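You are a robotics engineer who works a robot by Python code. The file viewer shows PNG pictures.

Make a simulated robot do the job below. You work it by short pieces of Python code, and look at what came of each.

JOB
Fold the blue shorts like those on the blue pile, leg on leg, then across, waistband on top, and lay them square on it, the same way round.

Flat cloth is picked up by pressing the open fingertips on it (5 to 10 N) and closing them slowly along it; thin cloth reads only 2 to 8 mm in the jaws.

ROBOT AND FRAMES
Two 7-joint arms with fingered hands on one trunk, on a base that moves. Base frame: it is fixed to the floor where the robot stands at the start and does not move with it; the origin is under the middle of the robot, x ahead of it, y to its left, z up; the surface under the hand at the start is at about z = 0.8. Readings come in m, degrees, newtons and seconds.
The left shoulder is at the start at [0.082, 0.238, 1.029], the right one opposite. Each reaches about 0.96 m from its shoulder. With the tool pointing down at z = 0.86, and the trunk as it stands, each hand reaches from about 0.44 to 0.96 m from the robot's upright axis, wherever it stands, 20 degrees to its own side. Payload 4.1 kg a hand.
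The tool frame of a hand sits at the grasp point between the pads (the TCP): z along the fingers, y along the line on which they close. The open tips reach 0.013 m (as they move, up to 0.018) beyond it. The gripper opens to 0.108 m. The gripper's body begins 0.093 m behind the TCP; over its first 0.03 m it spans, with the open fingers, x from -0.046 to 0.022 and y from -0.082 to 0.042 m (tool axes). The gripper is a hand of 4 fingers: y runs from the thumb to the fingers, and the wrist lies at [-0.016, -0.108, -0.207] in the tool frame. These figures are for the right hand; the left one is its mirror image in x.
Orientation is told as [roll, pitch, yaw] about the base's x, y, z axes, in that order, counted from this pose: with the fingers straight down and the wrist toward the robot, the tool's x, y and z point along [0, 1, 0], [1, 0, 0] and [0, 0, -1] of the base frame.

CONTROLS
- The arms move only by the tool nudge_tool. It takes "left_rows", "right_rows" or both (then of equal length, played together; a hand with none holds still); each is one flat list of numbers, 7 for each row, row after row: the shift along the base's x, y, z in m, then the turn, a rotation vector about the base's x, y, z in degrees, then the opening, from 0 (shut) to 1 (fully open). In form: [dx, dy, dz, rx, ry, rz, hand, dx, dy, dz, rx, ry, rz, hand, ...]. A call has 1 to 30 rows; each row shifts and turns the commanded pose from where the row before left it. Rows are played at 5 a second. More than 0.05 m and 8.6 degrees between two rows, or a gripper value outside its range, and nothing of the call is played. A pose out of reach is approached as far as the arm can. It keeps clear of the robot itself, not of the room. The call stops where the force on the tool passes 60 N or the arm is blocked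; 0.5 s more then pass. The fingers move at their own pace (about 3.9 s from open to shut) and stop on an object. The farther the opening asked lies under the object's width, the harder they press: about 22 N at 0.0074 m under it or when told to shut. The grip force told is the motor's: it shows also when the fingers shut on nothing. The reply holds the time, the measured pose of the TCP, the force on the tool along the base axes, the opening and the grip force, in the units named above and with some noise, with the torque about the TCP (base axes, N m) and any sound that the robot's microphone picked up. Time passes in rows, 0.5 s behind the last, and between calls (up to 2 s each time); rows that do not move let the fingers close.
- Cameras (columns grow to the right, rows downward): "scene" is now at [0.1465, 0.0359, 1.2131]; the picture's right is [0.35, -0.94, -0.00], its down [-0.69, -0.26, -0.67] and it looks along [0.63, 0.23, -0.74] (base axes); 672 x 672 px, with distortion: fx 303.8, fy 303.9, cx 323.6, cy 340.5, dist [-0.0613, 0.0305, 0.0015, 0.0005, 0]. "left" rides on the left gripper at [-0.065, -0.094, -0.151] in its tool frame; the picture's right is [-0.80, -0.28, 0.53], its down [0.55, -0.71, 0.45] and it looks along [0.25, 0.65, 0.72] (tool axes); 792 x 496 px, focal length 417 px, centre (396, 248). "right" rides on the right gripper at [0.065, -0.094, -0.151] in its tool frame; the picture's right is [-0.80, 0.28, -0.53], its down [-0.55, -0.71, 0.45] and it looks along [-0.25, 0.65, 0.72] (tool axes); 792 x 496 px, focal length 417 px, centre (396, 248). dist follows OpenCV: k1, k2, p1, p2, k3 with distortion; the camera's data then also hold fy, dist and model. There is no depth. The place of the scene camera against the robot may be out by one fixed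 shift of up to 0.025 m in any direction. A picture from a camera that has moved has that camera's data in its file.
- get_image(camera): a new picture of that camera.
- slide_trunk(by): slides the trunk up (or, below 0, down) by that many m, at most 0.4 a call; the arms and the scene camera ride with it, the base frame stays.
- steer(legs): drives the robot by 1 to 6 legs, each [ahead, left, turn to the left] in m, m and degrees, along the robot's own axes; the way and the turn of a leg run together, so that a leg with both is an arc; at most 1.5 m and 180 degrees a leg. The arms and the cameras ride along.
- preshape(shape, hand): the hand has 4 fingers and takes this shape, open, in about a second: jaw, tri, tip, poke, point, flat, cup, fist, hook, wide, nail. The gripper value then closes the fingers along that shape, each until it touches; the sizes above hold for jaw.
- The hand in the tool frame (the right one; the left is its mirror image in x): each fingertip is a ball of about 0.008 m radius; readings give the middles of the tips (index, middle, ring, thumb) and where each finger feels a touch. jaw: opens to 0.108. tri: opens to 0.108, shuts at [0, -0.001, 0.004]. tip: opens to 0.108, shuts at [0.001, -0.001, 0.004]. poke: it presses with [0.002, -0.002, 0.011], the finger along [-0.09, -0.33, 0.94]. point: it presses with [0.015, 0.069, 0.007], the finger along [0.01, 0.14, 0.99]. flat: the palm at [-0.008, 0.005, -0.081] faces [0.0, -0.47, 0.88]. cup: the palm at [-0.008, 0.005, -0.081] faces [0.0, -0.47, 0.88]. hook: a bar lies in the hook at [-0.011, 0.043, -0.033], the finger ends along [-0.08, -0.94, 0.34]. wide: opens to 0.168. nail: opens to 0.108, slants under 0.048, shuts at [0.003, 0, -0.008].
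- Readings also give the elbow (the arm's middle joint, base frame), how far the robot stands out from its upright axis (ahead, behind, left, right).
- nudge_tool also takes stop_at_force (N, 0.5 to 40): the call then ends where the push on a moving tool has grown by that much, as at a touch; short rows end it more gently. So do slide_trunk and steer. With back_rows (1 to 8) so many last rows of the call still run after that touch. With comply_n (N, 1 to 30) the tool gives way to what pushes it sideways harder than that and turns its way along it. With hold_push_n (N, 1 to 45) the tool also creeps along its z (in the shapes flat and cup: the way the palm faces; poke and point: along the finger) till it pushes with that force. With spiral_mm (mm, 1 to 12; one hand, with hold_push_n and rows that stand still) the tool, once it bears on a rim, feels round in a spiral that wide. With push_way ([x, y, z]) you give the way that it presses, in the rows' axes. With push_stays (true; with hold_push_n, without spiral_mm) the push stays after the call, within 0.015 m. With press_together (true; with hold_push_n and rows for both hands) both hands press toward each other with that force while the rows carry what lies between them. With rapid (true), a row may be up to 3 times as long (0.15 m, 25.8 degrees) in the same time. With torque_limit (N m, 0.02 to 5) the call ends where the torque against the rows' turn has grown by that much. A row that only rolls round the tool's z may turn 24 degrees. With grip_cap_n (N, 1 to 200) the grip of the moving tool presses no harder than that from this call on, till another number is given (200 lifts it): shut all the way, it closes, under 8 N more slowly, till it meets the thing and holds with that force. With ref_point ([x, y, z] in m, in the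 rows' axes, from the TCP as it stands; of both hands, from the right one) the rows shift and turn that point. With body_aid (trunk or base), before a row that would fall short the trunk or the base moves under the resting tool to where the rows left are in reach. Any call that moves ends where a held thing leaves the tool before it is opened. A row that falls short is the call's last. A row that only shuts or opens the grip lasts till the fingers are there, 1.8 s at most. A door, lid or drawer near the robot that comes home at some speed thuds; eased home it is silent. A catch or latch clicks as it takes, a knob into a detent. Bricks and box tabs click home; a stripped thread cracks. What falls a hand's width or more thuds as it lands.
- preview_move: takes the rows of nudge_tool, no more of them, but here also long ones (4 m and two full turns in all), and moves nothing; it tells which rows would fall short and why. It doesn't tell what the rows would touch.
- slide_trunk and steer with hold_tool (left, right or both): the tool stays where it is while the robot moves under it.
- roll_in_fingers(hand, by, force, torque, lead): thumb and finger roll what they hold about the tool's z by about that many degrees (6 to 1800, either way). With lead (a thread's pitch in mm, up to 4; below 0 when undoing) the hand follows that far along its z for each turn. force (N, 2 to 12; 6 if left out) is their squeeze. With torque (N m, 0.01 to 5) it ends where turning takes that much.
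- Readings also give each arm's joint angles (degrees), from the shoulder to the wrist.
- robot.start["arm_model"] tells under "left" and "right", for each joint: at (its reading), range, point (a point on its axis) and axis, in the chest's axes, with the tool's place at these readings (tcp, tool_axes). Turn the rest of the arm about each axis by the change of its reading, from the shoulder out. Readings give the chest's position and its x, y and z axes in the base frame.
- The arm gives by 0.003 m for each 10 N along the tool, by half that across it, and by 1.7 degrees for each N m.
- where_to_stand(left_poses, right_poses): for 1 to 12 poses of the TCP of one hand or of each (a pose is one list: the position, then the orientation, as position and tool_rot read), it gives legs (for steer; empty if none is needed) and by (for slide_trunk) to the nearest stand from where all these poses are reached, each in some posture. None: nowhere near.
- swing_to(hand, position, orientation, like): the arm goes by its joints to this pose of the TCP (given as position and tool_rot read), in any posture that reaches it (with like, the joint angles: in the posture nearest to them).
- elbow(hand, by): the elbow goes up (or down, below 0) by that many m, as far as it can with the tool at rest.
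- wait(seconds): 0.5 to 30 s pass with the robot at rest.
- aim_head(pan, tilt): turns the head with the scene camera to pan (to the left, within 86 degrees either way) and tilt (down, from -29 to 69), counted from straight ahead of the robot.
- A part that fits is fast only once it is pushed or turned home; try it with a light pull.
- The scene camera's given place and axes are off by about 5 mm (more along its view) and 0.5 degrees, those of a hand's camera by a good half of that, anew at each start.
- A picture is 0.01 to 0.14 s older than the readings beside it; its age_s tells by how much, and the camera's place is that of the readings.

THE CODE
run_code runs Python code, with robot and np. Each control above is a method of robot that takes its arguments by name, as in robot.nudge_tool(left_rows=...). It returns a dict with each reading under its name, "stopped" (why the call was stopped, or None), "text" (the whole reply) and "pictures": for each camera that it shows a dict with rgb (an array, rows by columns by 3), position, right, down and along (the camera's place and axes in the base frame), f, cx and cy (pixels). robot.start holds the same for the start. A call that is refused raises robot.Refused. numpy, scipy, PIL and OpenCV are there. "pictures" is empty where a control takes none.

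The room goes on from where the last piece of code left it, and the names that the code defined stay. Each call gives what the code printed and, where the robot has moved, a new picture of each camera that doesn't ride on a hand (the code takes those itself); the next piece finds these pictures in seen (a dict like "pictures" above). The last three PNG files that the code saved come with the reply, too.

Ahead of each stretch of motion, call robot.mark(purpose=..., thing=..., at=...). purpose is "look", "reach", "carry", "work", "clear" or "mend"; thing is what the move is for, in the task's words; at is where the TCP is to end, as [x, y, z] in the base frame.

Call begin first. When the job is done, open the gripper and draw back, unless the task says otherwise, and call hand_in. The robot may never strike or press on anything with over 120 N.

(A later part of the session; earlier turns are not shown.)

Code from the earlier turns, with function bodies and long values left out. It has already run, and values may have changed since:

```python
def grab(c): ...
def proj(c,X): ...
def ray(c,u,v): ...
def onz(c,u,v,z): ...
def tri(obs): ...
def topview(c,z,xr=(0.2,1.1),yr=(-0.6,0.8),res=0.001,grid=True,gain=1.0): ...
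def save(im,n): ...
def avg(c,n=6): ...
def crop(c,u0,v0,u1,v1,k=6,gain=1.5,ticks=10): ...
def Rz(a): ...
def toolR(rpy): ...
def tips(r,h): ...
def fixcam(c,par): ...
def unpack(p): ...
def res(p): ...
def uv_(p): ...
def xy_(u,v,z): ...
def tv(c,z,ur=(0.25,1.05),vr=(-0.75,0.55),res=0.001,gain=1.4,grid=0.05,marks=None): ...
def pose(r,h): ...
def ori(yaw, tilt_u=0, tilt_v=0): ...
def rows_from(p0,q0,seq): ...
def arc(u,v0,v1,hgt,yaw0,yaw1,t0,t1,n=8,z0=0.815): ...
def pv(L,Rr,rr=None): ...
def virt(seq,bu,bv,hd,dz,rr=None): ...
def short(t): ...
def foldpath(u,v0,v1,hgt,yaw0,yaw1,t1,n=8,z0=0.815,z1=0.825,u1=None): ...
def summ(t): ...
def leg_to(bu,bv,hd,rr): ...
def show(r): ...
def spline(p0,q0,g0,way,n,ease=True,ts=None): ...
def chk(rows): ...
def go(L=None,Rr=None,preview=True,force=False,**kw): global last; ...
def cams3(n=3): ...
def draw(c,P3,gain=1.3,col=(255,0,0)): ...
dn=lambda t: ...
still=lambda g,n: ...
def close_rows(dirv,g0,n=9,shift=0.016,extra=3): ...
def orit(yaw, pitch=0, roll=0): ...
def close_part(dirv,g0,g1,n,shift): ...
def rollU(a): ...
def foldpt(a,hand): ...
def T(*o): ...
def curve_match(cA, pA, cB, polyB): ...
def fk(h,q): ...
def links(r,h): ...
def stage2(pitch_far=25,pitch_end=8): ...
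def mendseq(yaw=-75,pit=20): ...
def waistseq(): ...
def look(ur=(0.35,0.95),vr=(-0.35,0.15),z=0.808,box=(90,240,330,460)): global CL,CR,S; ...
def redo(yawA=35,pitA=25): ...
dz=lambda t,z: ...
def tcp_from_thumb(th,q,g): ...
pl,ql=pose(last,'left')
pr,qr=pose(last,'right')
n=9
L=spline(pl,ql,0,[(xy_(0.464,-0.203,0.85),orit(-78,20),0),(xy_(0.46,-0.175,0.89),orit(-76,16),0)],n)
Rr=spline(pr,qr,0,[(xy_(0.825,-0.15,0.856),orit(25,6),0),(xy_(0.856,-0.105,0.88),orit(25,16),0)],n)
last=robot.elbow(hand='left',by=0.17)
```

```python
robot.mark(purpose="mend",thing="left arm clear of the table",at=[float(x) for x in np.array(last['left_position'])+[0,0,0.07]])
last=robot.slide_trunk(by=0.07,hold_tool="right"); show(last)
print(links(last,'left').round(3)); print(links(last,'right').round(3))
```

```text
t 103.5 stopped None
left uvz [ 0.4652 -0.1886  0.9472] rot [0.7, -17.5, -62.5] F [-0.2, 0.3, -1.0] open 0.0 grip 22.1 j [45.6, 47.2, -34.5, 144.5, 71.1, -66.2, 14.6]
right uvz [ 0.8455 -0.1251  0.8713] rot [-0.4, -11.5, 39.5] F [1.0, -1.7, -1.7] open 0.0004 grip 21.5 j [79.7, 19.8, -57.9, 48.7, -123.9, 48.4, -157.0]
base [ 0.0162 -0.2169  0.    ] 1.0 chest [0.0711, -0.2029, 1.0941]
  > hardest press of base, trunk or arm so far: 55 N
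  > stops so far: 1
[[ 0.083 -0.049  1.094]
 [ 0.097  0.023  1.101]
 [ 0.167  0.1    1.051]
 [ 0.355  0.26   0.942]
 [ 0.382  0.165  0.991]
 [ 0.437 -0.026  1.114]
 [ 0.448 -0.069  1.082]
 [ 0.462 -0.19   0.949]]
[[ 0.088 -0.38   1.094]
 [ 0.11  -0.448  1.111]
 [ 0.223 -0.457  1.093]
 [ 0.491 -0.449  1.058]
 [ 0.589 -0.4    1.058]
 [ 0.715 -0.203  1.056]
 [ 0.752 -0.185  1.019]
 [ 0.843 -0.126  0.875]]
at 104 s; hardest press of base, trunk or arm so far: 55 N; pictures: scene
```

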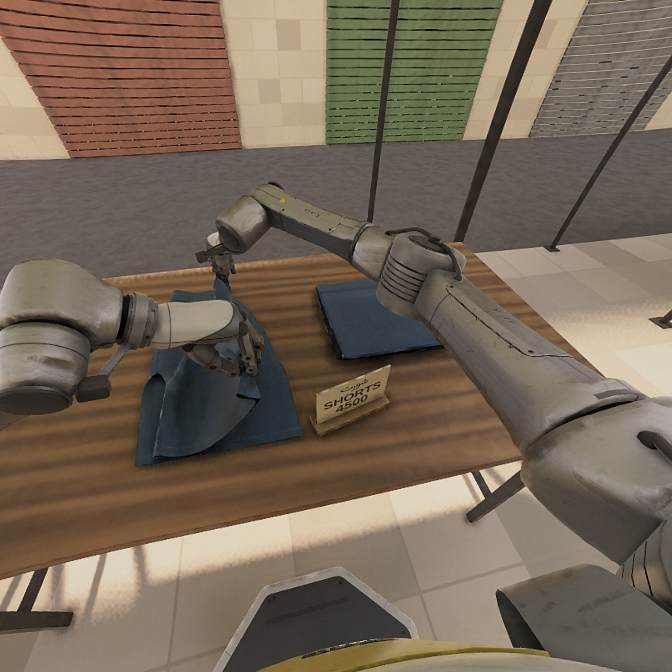

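```python
def relay(apexA=(0.872,0.045,0.968),apexH=(0.46,0.05,1.085)):
    L=[(xy_(0.46,-0.10,1.0),orit(-76,12),0),(xy_(*apexH),orit(-74,5),0),(xy_(0.46,-0.09,0.96),orit(-76,-3),0),(xy_(0.46,-0.225,0.835),orit(-78,-10),0)]
    Rr=[(xy_(0.868,-0.05,0.915),orit(32,20),0),(xy_(*apexA),orit(40,25),0),(xy_(0.872,-0.03,0.90),rollU(10)*orit(40,25),0),(xy_(0.872,-0.10,0.84),rollU(20)*orit(40,25),0)]
    return L,Rr
b0=uv_(np.r_[last['robot x, y, heading'][:2],0])
for hd in (13,19,25):
    L,Rr=relay(); print(hd,summ(pv(virt(L,b0[0],b0[1],hd,0),virt(Rr,b0[0],b0[1],hd,0))))
robot.mark(purpose="mend",thing="blue shorts: lift the top leg by its edge and lay it flat again",at=[float(x) for x in xy_(0.46,-0.225,0.83)])
last=robot.steer(legs=[[0,0,18]],hold_tool="both"); show(last)
print(links(last,'left').round(3)); print(links(last,'right').round(3))
```

```text
13 every row is in reach
19 every row is in reach
25 every row is in reach
t 107.4 stopped None
left uvz [ 0.4656 -0.1859  0.9471] rot [0.7, -17.4, -61.7] F [-1.7, 0.0, -0.8] open 0.0 grip 22.2 j [58.9, 28.9, -46.4, 130.5, 74.5, -65.1, 5.7]
right uvz [ 0.844  -0.1181  0.8713] rot [-0.2, -11.7, 40.2] F [-0.5, -0.9, -1.7] open 0.0004 grip 22.0 j [70.0, 49.1, -58.0, 74.1, -127.2, 53.4, -141.1]
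base [ 0.0118 -0.2162  0.    ] 19.7 chest [0.0711, -0.2031, 1.0943]
  > hardest press of base, trunk or arm so far: 55 N
  > stops so far: 1
[[ 0.026 -0.037  1.095]
 [ 0.02   0.035  1.105]
 [ 0.098  0.105  1.056]
 [ 0.302  0.247  0.952]
 [ 0.346  0.157  0.999]
 [ 0.436 -0.025  1.114]
 [ 0.447 -0.068  1.082]
 [ 0.463 -0.188  0.949]]
[[ 0.137 -0.35   1.094]
 [ 0.179 -0.408  1.108]
 [ 0.288 -0.442  1.094]
 [ 0.552 -0.49   1.064]
 [ 0.637 -0.419  1.068]
 [ 0.715 -0.199  1.054]
 [ 0.752 -0.181  1.018]
 [ 0.842 -0.12   0.874]]
at 107 s; hardest press of base, trunk or arm so far: 55 N; pictures: scene
```

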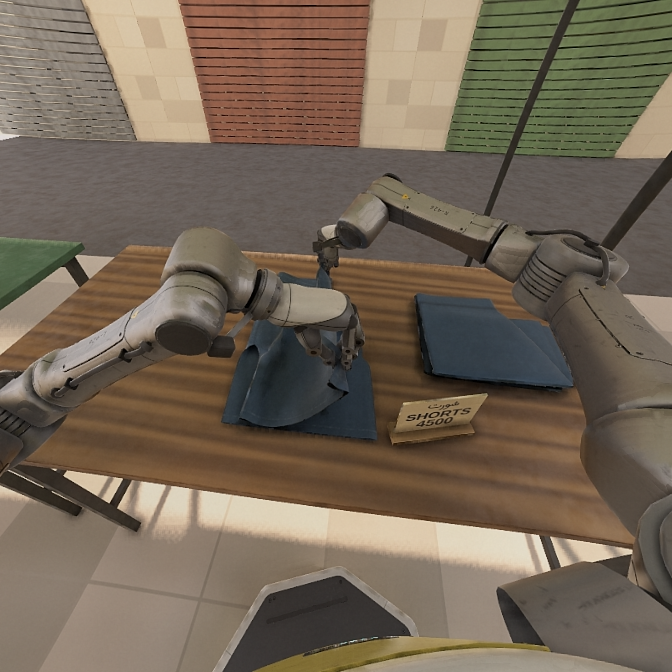

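```python
pl,ql=pose(last,'left'); pr,qr=pose(last,'right')
n=14
L=spline(pl,ql,0,[(xy_(0.463,-0.09,1.02),orit(-75,10),0),(xy_(0.461,0.045,1.08),orit(-74,2),0)],n)
Rr=spline(pr,qr,0,[(xy_(0.864,-0.05,0.92),orit(34,17),0),(xy_(0.872,0.045,0.966),orit(42,22),0)],n)
go(L,Rr)
print(links(last,'left').round(3)[3],links(last,'right').round(3)[3])
look(box=(130,160,430,470))
```

```text
{'left_rows': (14, np.float64(0.024), np.float64(1.47)), 'right_rows': (14, np.float64(0.0172), np.float64(1.91))}
preview: every row is in reach
t 111.5 stopped None
left uvz [0.4602 0.046  1.0805] rot [0.0, -2.2, -59.8] F [0.3, 0.6, 0.0] open 0.0 grip 22.1 j [70.0, 53.8, -26.1, 119.9, 113.2, -86.5, -9.0]
right uvz [0.8717 0.0468 0.9662] rot [0.0, -22.2, 56.3] F [-0.2, -2.5, 0.7] open 0.0002 grip 21.8 j [80.2, 32.3, -55.0, 49.6, -114.6, 40.1, -167.8]
base [ 0.0117 -0.2162  0.    ] 19.7 chest [0.0707, -0.2017, 1.0943]
  > left joints allow a turn about the tool's z of: [160.0, -220.0]
  > right joints allow a turn about the tool's z of: [80.0, 0.0]
  > hardest press of base, trunk or arm so far: 55 N
  > stops so far: 1
[0.234 0.357 1.094] [ 0.561 -0.361  1.089]
at 113 s; hardest press of base, trunk or arm so far: 55 N; pictures: scene, a.png, b.png, c.png
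```

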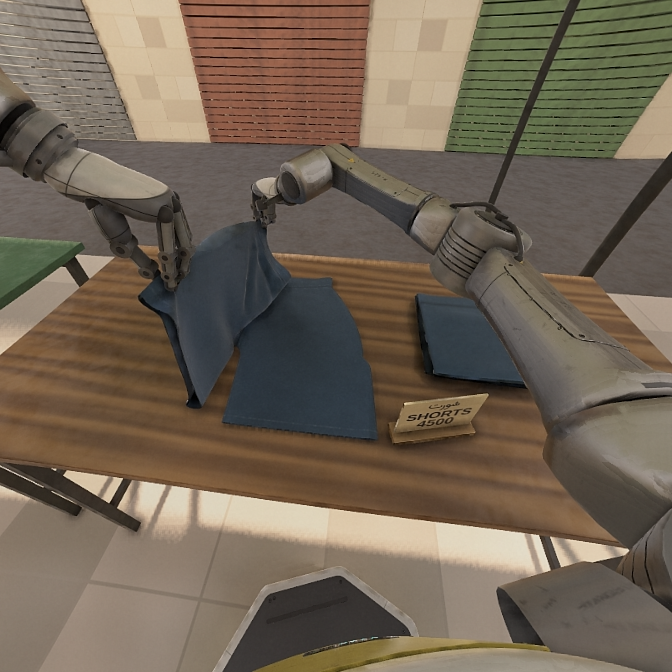

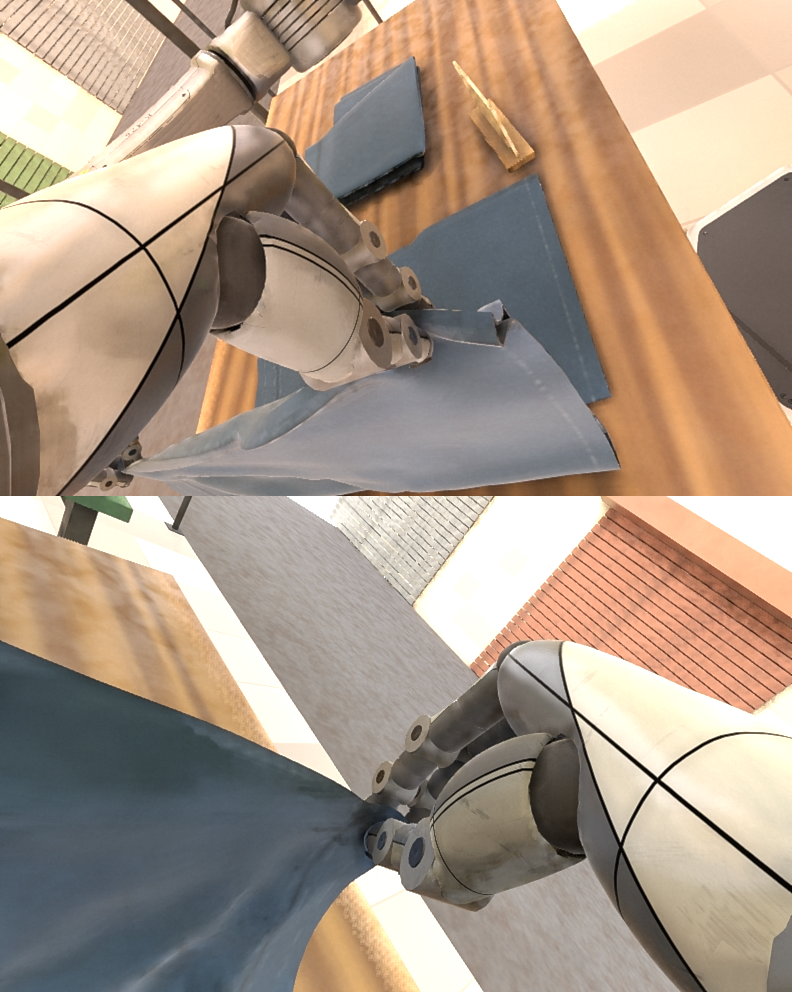

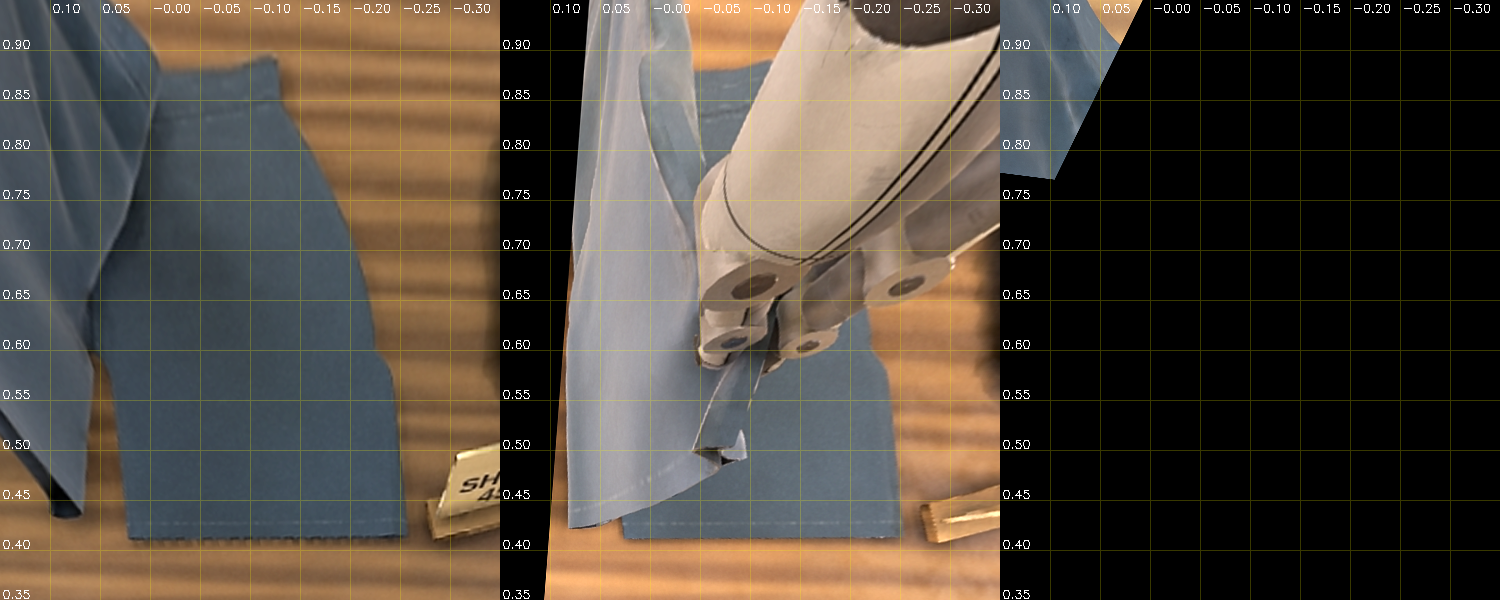

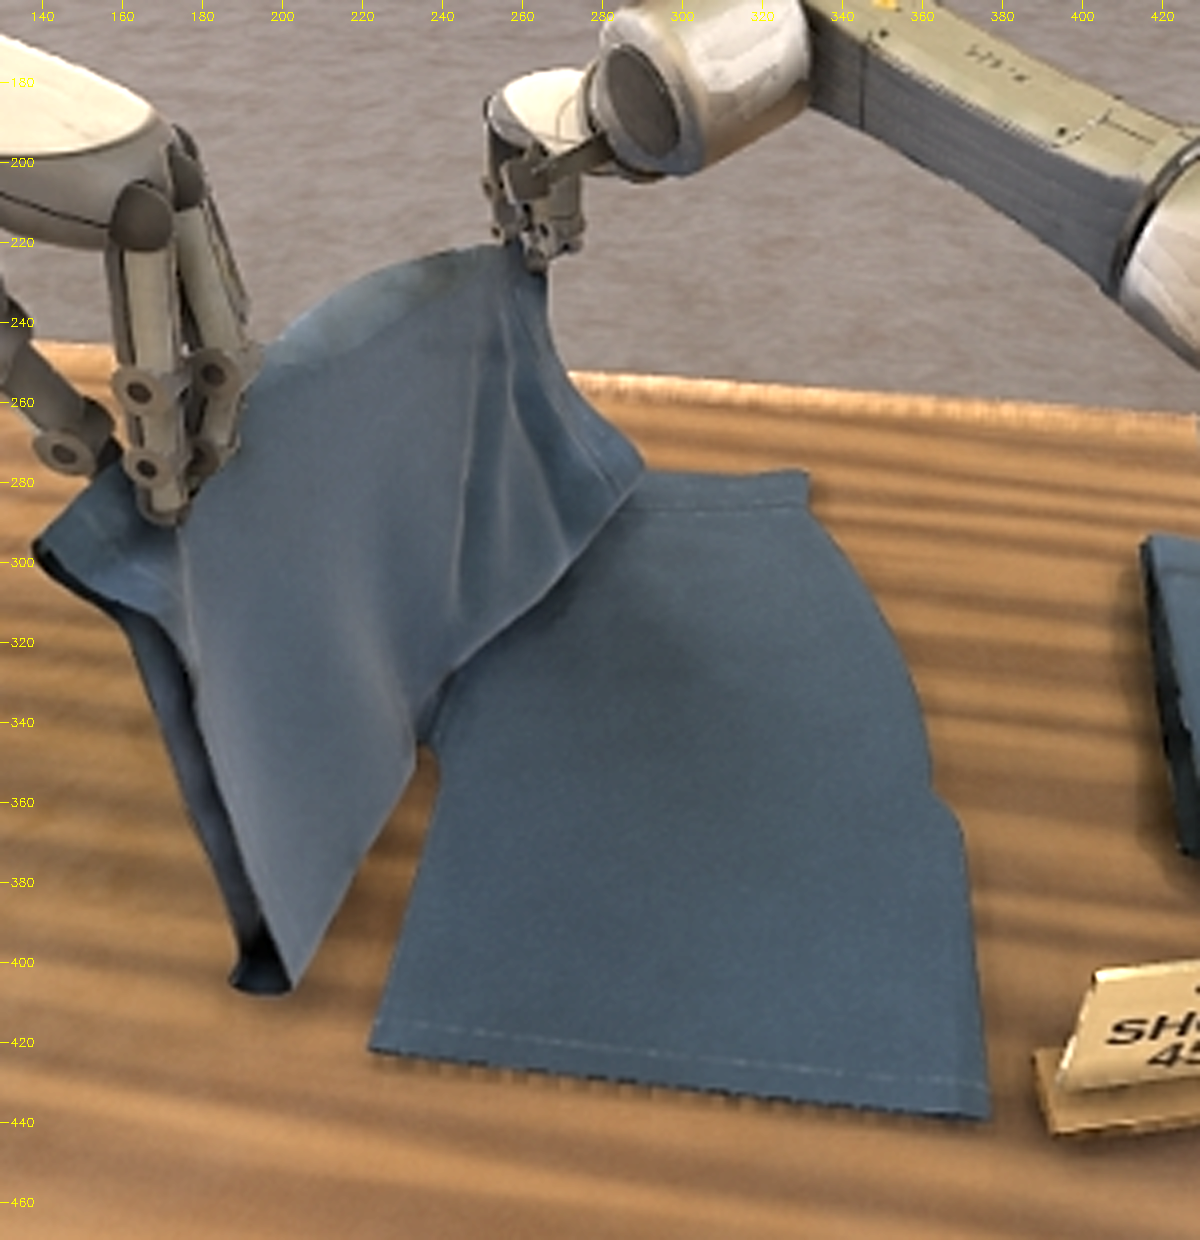

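```python
pl,ql=pose(last,'left'); pr,qr=pose(last,'right')
n=10
L=spline(pl,ql,0,[(xy_(0.459,0.055,1.10),orit(-74,-2),0),(xy_(0.459,0.07,1.092),orit(-74,-6),0)],n,ts=[0,0.5,1])
Rr=spline(pr,qr,0,[(xy_(0.876,0.06,1.006),orit(37,24),0),(xy_(0.876,0.095,0.984),orit(36,26),0)],n,ts=[0,0.5,1])
go(L,Rr)
look(box=(130,160,430,470))
```

```text
{'left_rows': (10, np.float64(0.0054), np.float64(1.06)), 'right_rows': (10, np.float64(0.0108), np.float64(1.34))}
preview: every row is in reach
t 115.5 stopped None
left uvz [0.4595 0.0709 1.0916] rot [0.1, 5.9, -59.7] F [1.6, -1.3, -0.1] open 0.0 grip 22.0 j [74.9, 54.6, -28.8, 117.0, 114.0, -93.6, -9.3]
right uvz [0.8763 0.095  0.9839] rot [-0.1, -26.0, 50.5] F [0.2, -1.9, -0.9] open 0.0002 grip 22.0 j [85.4, 26.4, -58.3, 44.5, -125.5, 38.8, -153.2]
base [ 0.0117 -0.2162  0.    ] 19.7 chest [0.0707, -0.2014, 1.0943]
  > left joints allow a turn about the tool's z of: [150.0, -220.0]
  > right joints allow a turn about the tool's z of: [60.0, 0.0]
  > hardest press of base, trunk or arm so far: 55 N
  > stops so far: 1
at 116 s; hardest press of base, trunk or arm so far: 55 N; pictures: scene, a.png, b.png, c.png
```

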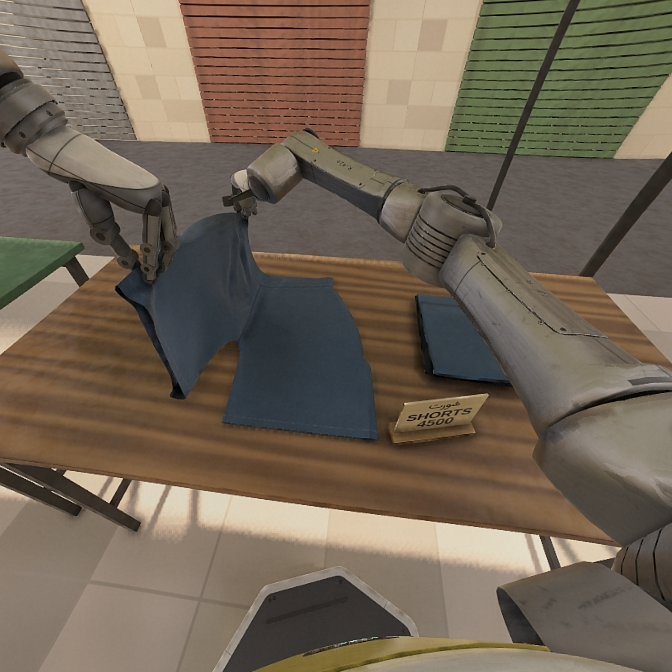

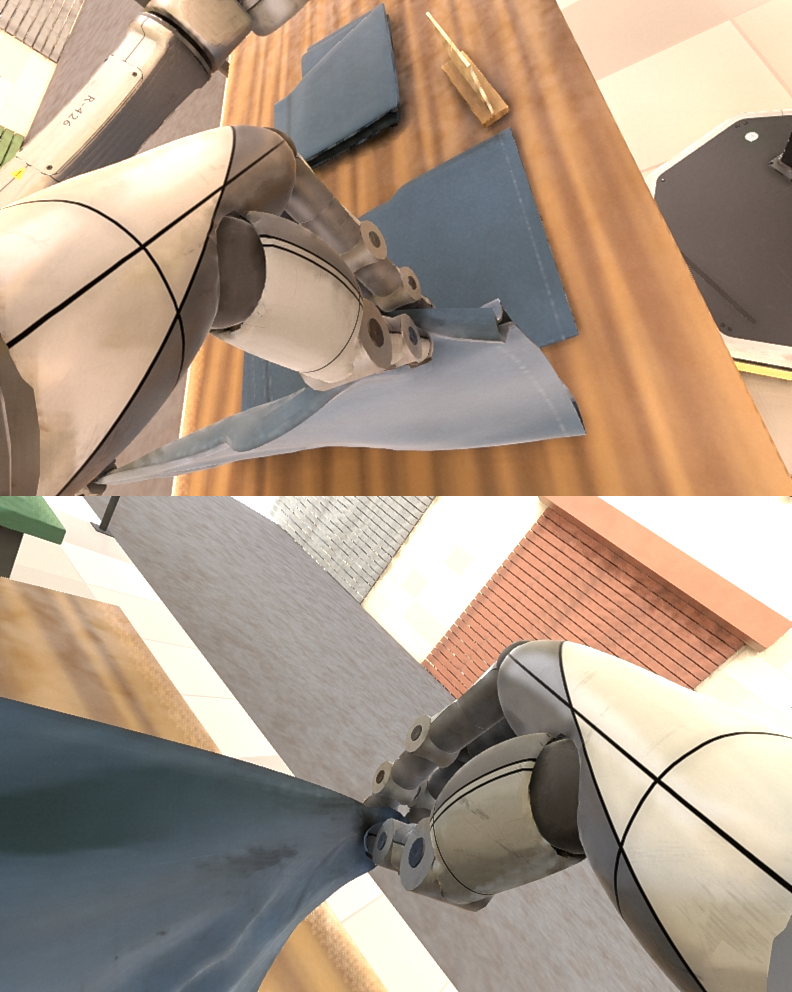

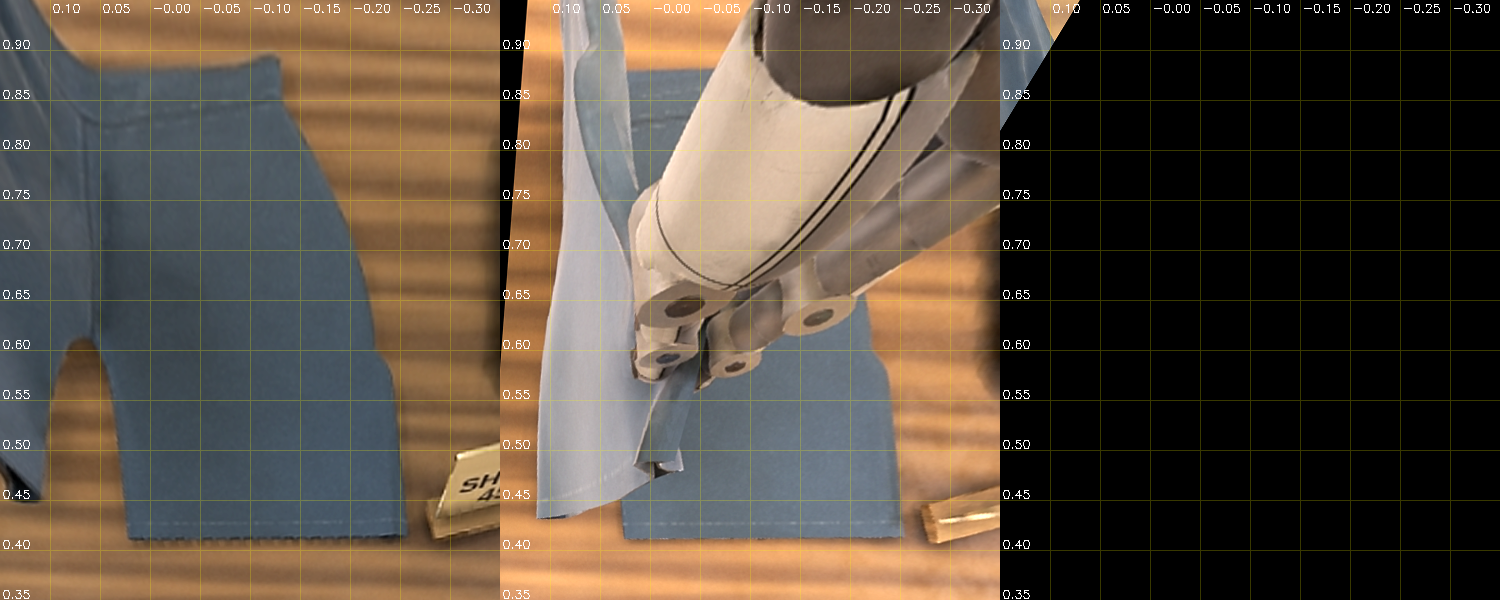

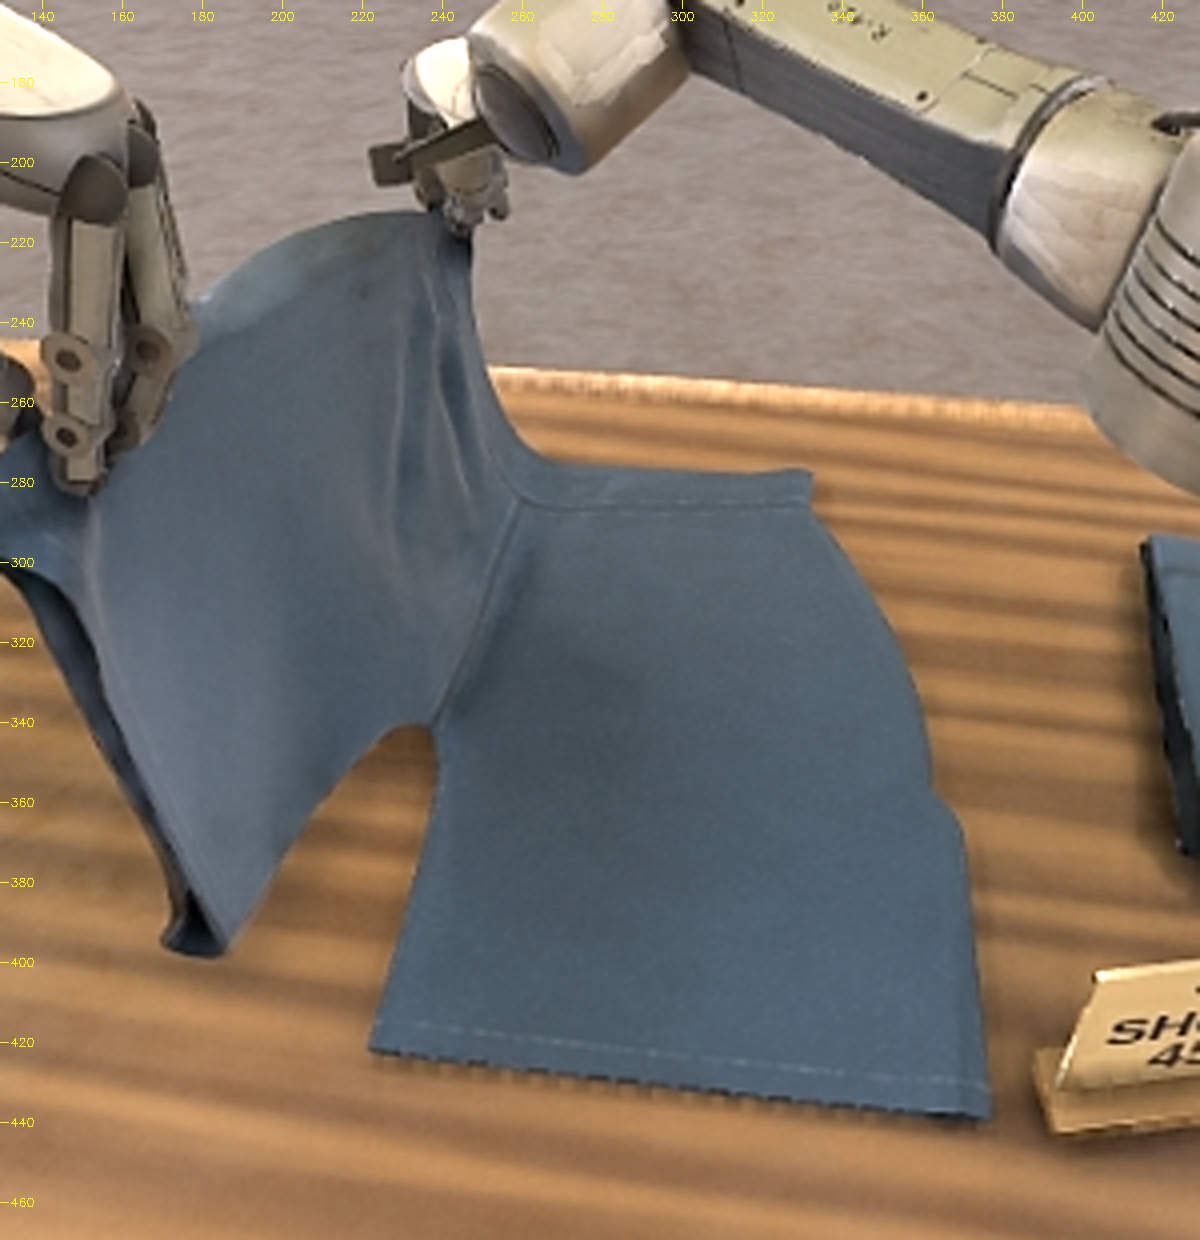

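```python
pl,ql=pose(last,'left'); pr,qr=pose(last,'right')
robot.mark(purpose="work",thing="fold the blue shorts leg on leg",at=[float(x) for x in xy_(0.459,-0.212,0.83)])
n=20
L=spline(pl,ql,0,[(xy_(0.459,0.022,1.066),orit(-75,-12),0),(xy_(0.459,-0.08,0.968),orit(-78,-18),0),(xy_(0.459,-0.185,0.868),orit(-80,-14),0)],n,ts=[0,0.2,0.6,1])
Rr=spline(pr,qr,0,[(xy_(0.875,0.057,0.96),orit(40,26),0),(xy_(0.874,-0.01,0.902),rollU(10)*orit(44,24),0),(xy_(0.873,-0.075,0.853),rollU(20)*orit(48,20),0)],n,ts=[0,0.2,0.6,1])
if go(L,Rr) is not None:
    print(links(last,'left').round(3)[3],links(last,'right').round(3)[3])
    look(box=(170,220,430,470))
```

```text
{'left_rows': (20, np.float64(0.0238), np.float64(1.58)), 'right_rows': (20, np.float64(0.0141), np.float64(1.54))}
preview: r[13,15,16,17,18,19,20] joint 7 at its end (1 is at the should 0.01
right hand would fall short: row 13, 15, 16, 17, 18, 19, 20 (row 13: joint 7 at its end (1 is at the shoulder); short by 0.01 m and 1.0 degrees; another posture of the arm reaches the last pose; with body_aid the robot looks for a place from which the rows are in reach)
left fingertips at the last pose, as now bent (base frame): [[0.482, -0.071, 0.863], [0.497, -0.064, 0.862], [0.516, -0.056, 0.867], [0.485, -0.057, 0.867]]
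right fingertips at the last pose, as now bent (base frame): [[0.859, 0.156, 0.856], [0.876, 0.145, 0.852], [0.889, 0.133, 0.848], [0.861, 0.142, 0.851]]
at 116 s; hardest press of base, trunk or arm so far: 55 N; pictures: scene
```

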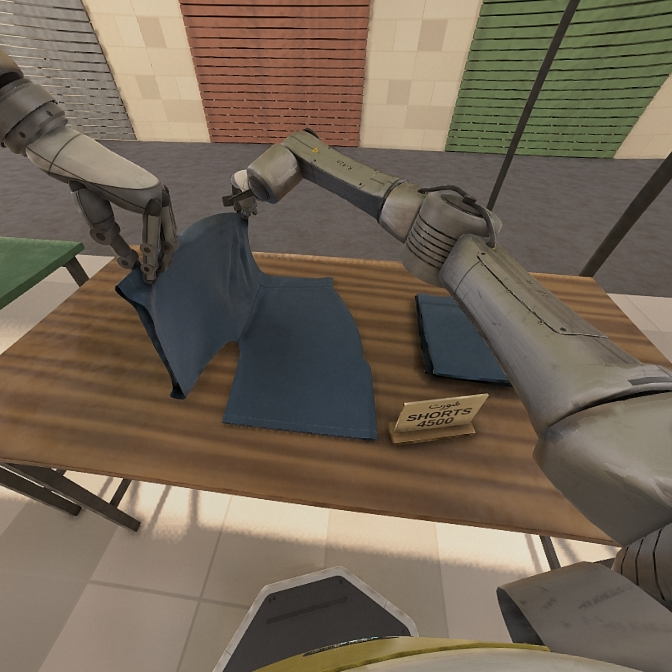

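```python
Rr=spline(pr,qr,0,[(xy_(0.875,0.057,0.96),orit(37,26),0),(xy_(0.874,-0.01,0.902),rollU(4)*orit(38,26),0),(xy_(0.873,-0.075,0.853),rollU(7)*orit(38,26),0)],n,ts=[0,0.2,0.6,1])
if go(L,Rr) is not None:
    print(links(last,'left').round(3)[3],links(last,'right').round(3)[3])
    look(box=(170,220,430,470))
```

```text
{'left_rows': (20, np.float64(0.0238), np.float64(1.58)), 'right_rows': (20, np.float64(0.0141), np.float64(0.66))}
preview: every row is in reach
t 121.7 stopped None
left uvz [ 0.4591 -0.1848  0.8684] rot [0.0, 14.4, -65.5] F [1.6, -0.5, 0.3] open 0.0 grip 21.6 j [72.6, 21.3, -62.1, 120.6, 77.1, -82.9, 9.3]
right uvz [ 0.8722 -0.0746  0.8524] rot [6.6, -29.9, 49.1] F [-0.5, -1.1, -0.1] open 0.0 grip 22.0 j [62.9, 46.7, -56.6, 68.2, -127.0, 23.5, -149.1]
base [ 0.0117 -0.2162  0.    ] 19.7 chest [0.0714, -0.2033, 1.0936]
  > left joints allow a turn about the tool's z of: [150.0, -150.0]
  > right joints allow a turn about the tool's z of: [140.0, 0.0]
  > hardest press of base, trunk or arm so far: 55 N
  > stops so far: 1
[0.363 0.186 1.012] [ 0.543 -0.493  1.017]
at 122 s; hardest press of base, trunk or arm so far: 55 N; pictures: scene, a.png, b.png, c.png
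```

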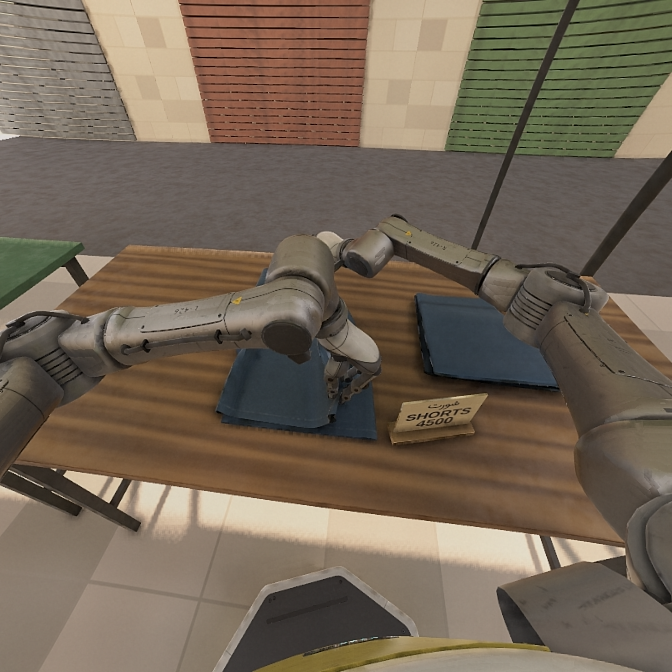

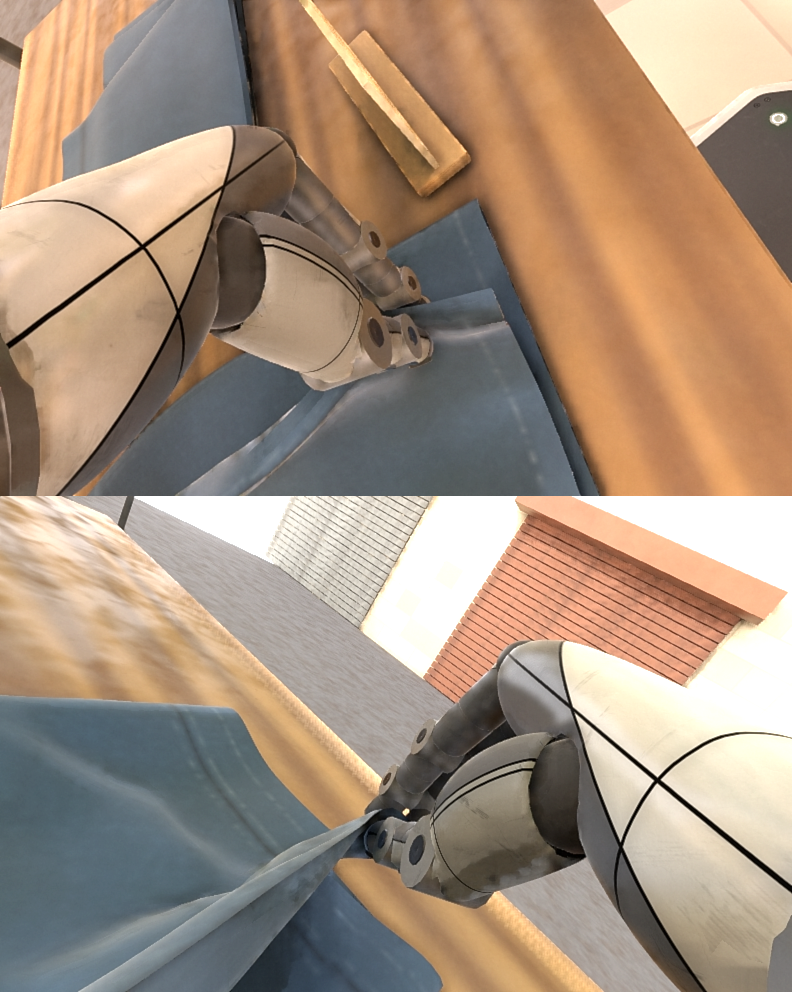

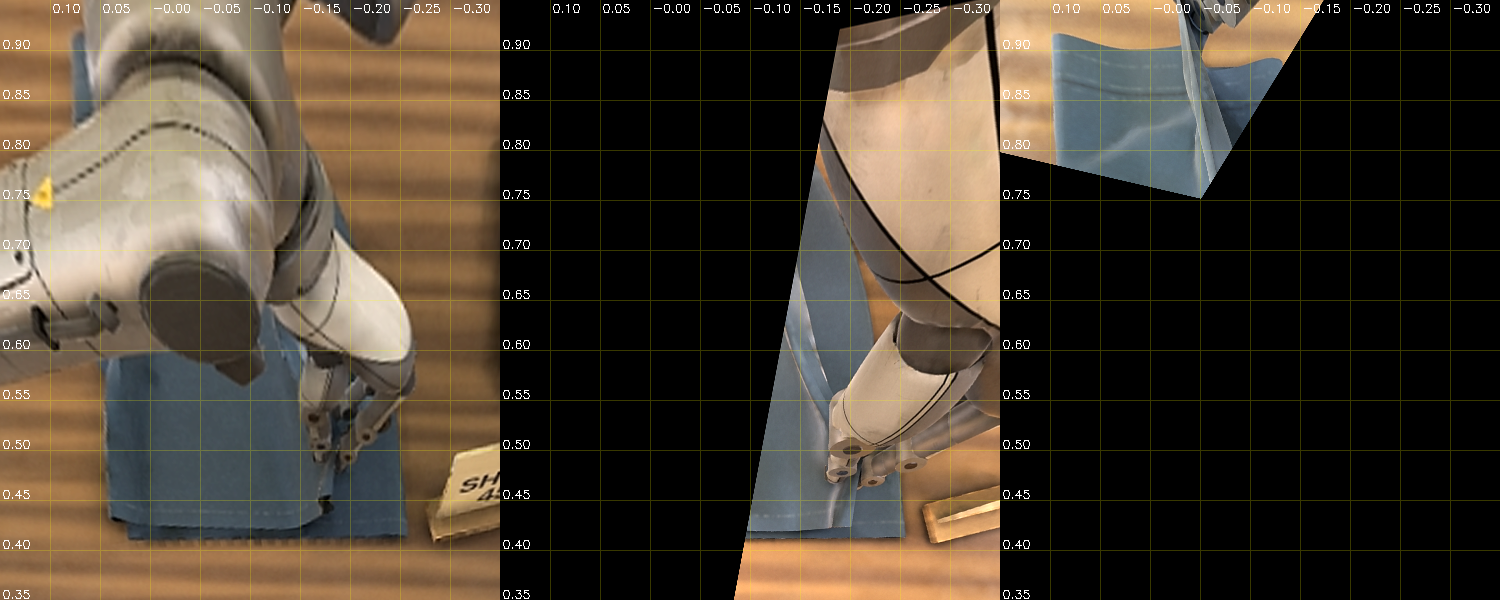

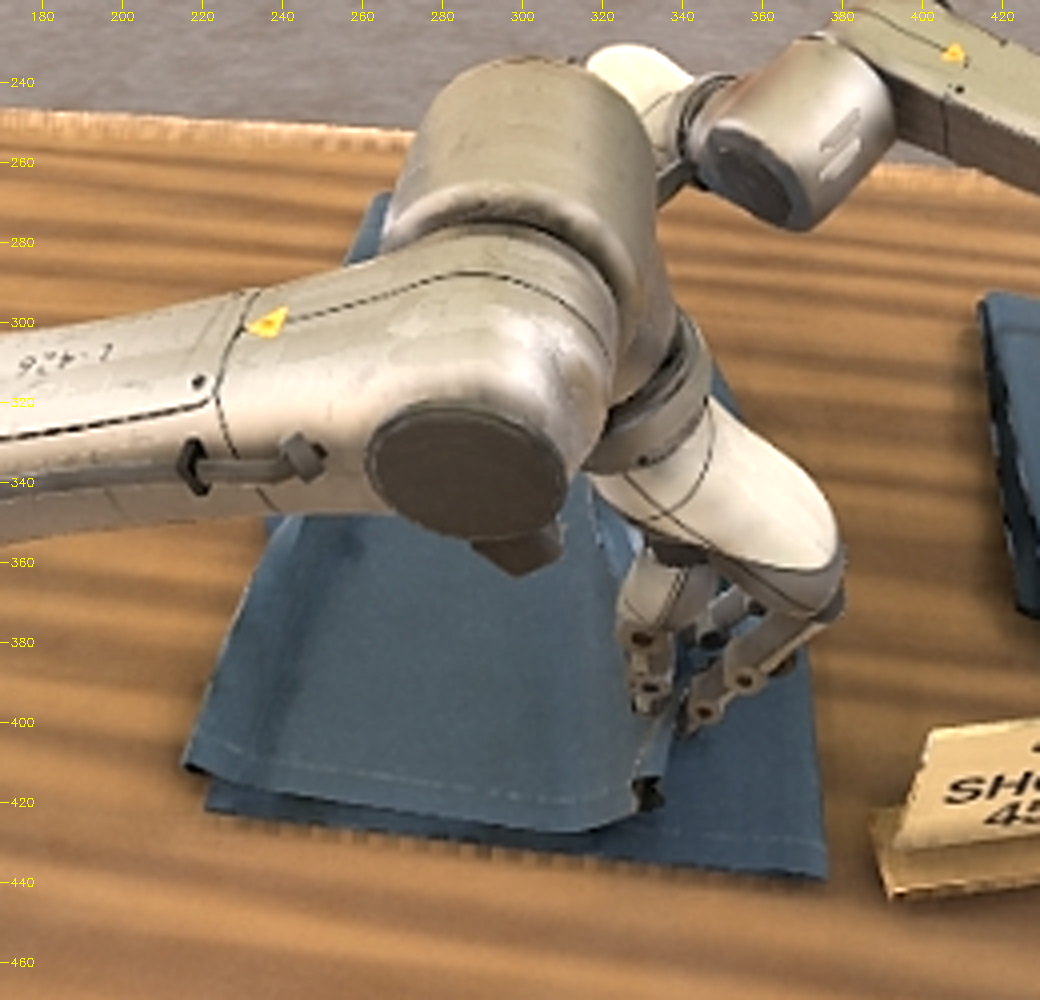

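```python
pl,ql=pose(last,'left'); pr,qr=pose(last,'right')
n=8
L=spline(pl,ql,0,[(xy_(0.453,-0.21,0.846),orit(-80,-11),0),(xy_(0.450,-0.226,0.826),orit(-80,-7),0)],n)
Rr=spline(pr,qr,0,[(xy_(0.866,-0.104,0.829),qr,0)],n)
if go(L,Rr) is not None:
    print(links(last,'left').round(3)[3],links(last,'right').round(3)[3])
    look(box=(170,220,430,470))
```

```text
{'left_rows': (8, np.float64(0.0094), np.float64(1.34)), 'right_rows': (8, np.float64(0.006), np.float64(0.0))}
preview: every row is in reach
t 123.8 stopped None
left uvz [ 0.4499 -0.2257  0.826 ] rot [-0.1, 7.2, -66.0] F [1.5, 3.0, 0.5] open 0.0 grip 21.8 j [66.2, 18.2, -65.8, 120.6, 68.0, -75.9, 8.9]
right uvz [ 0.8663 -0.1042  0.8292] rot [6.5, -29.9, 49.2] F [-0.5, -2.3, -0.7] open 0.0 grip 22.2 j [59.5, 49.5, -56.8, 70.6, -127.2, 20.9, -149.1]
base [ 0.0117 -0.2162  0.    ] 19.7 chest [0.0714, -0.2036, 1.0936]
  > left joints allow a turn about the tool's z of: [190.0, -140.0]
  > right joints allow a turn about the tool's z of: [150.0, 0.0]
  > hardest press of base, trunk or arm so far: 55 N
  > stops so far: 1
[0.35  0.173 0.963] [ 0.534 -0.518  1.007]
at 124 s; hardest press of base, trunk or arm so far: 55 N; pictures: scene, a.png, b.png, c.png
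```

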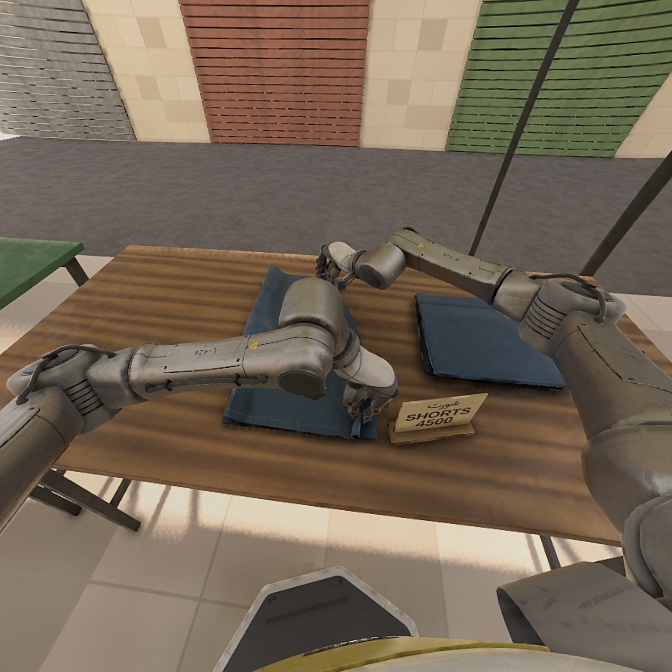

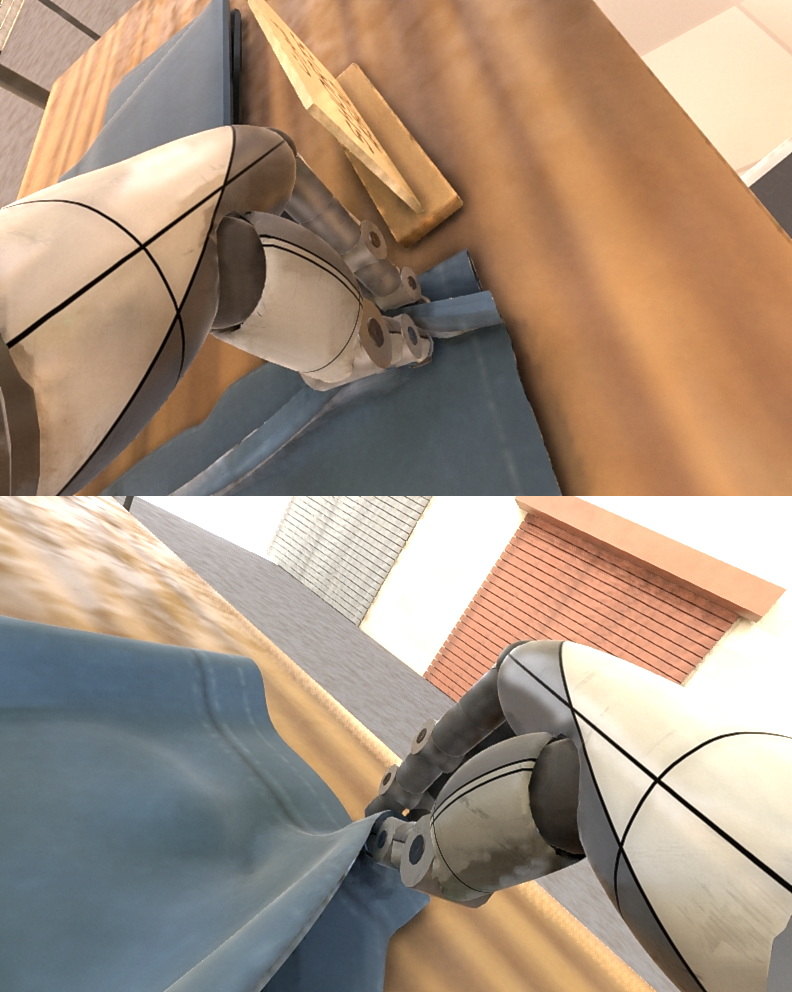

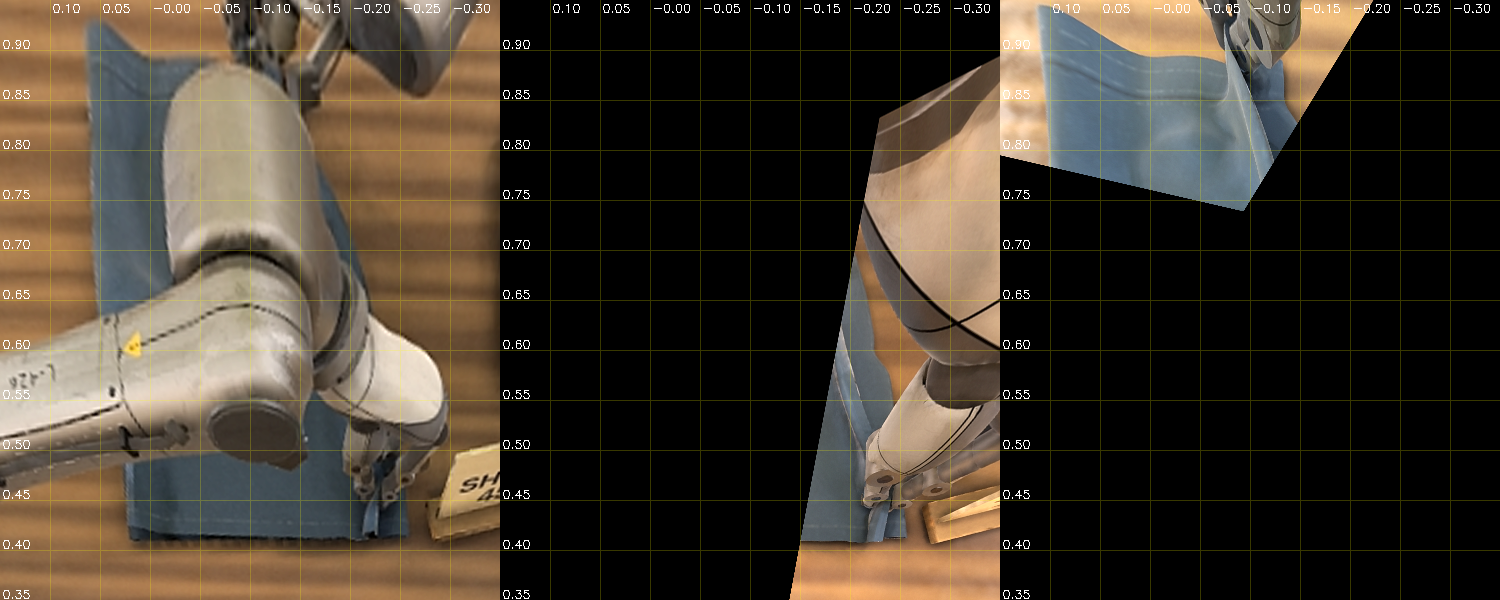

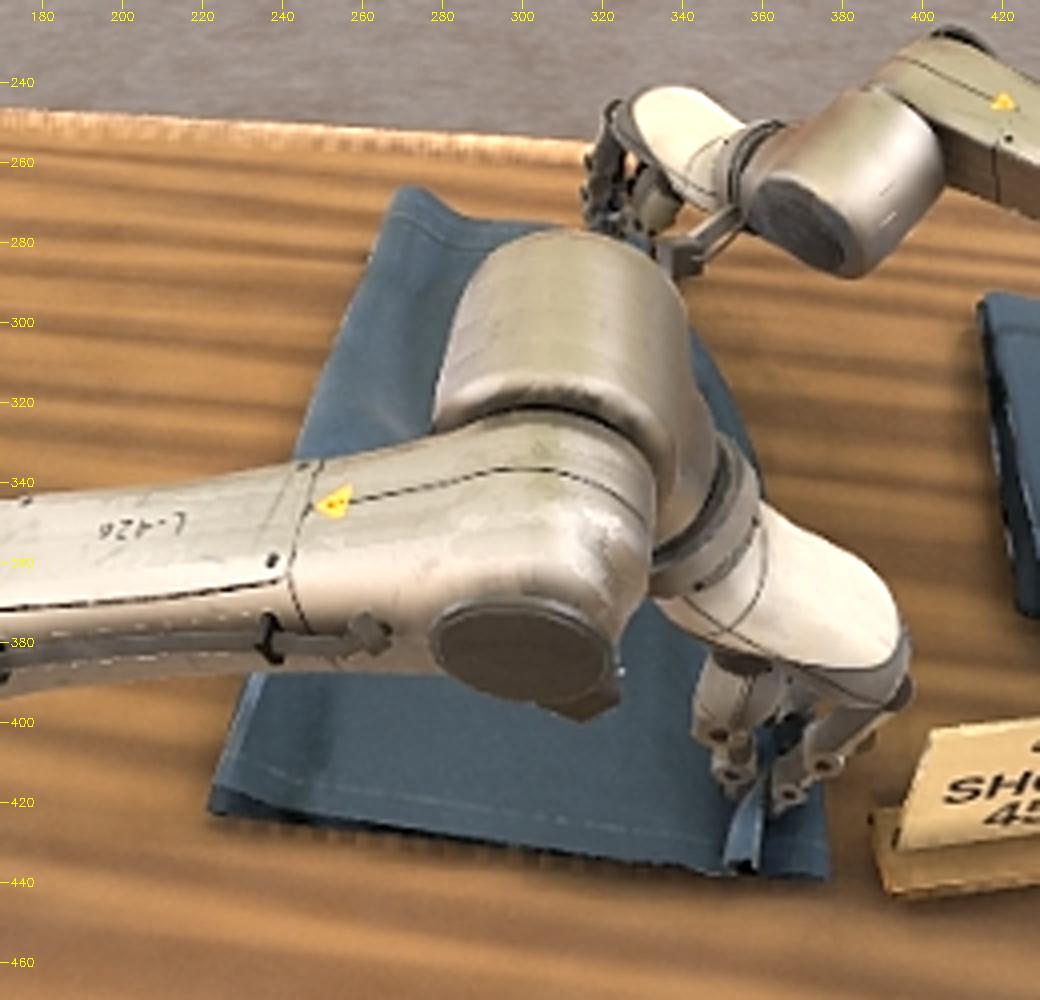

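```python
pl,ql=pose(last,'left'); pr,qr=pose(last,'right')
robot.mark(purpose="clear",thing="blue shorts, folded leg on leg",at=[float(x) for x in xy_(0.60,0.08,0.97)])
G=0.3
L=[(pl+xy_(0,0.002*i,0.002*i),ql,G*i/4) for i in range(1,5)]
Rr=[(pr+xy_(0,-0.001*i,0.002*i),qr,G*i/4) for i in range(1,5)]
L+=[L[-1]]; Rr+=[Rr[-1]]
n=19
L+=spline(L[-1][0],ql,G,[(xy_(0.455,-0.214,0.89),orit(-78,-3),G),(xy_(0.52,-0.12,0.965),orit(-50,0),0.4),(xy_(0.60,0.09,0.97),orit(-10),0.5)],n,ts=[0,0.25,0.58,1])
Rr+=spline(Rr[-1][0],qr,G,[(xy_(0.855,-0.15,0.865),qr,G),(xy_(0.78,-0.24,0.95),orit(22,14),0.4),(xy_(0.64,-0.29,0.98),orit(5,0),0.5)],n,ts=[0,0.25,0.58,1])
if go(L,Rr) is not None:
    print(links(last,'left').round(3)[3],links(last,'right').round(3)[3])
    look(box=(190,240,420,460))
```

```text
{'left_rows': (24, np.float64(0.0332), np.float64(6.2)), 'right_rows': (24, np.float64(0.0342), np.float64(4.65))}
preview: every row is in reach
t 129.1 stopped None
left uvz [0.5992 0.0897 0.9699] rot [0.1, -0.4, 4.3] F [0.2, -0.8, -0.2] open 0.053 grip 0.0 j [64.3, 45.9, -44.0, 116.5, 58.8, -85.2, 44.0]
right uvz [ 0.639  -0.2903  0.9801] rot [-0.2, -0.2, 19.1] F [1.3, 0.3, -0.3] open 0.0521 grip 0.1 j [71.0, 78.0, -49.6, 118.2, -112.6, 88.3, -110.4]
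base [ 0.0117 -0.2162  0.    ] 19.7 chest [0.0704, -0.2033, 1.0946]
  > left joints allow a turn about the tool's z of: [200.0, -170.0]
  > right joints allow a turn about the tool's z of: [310.0, -40.0]
  > hardest press of base, trunk or arm so far: 55 N
  > stops so far: 1
[0.259 0.327 1.032] [ 0.478 -0.645  1.157]
at 129 s; hardest press of base, trunk or arm so far: 55 N; pictures: scene, a.png, b.png, c.png
```

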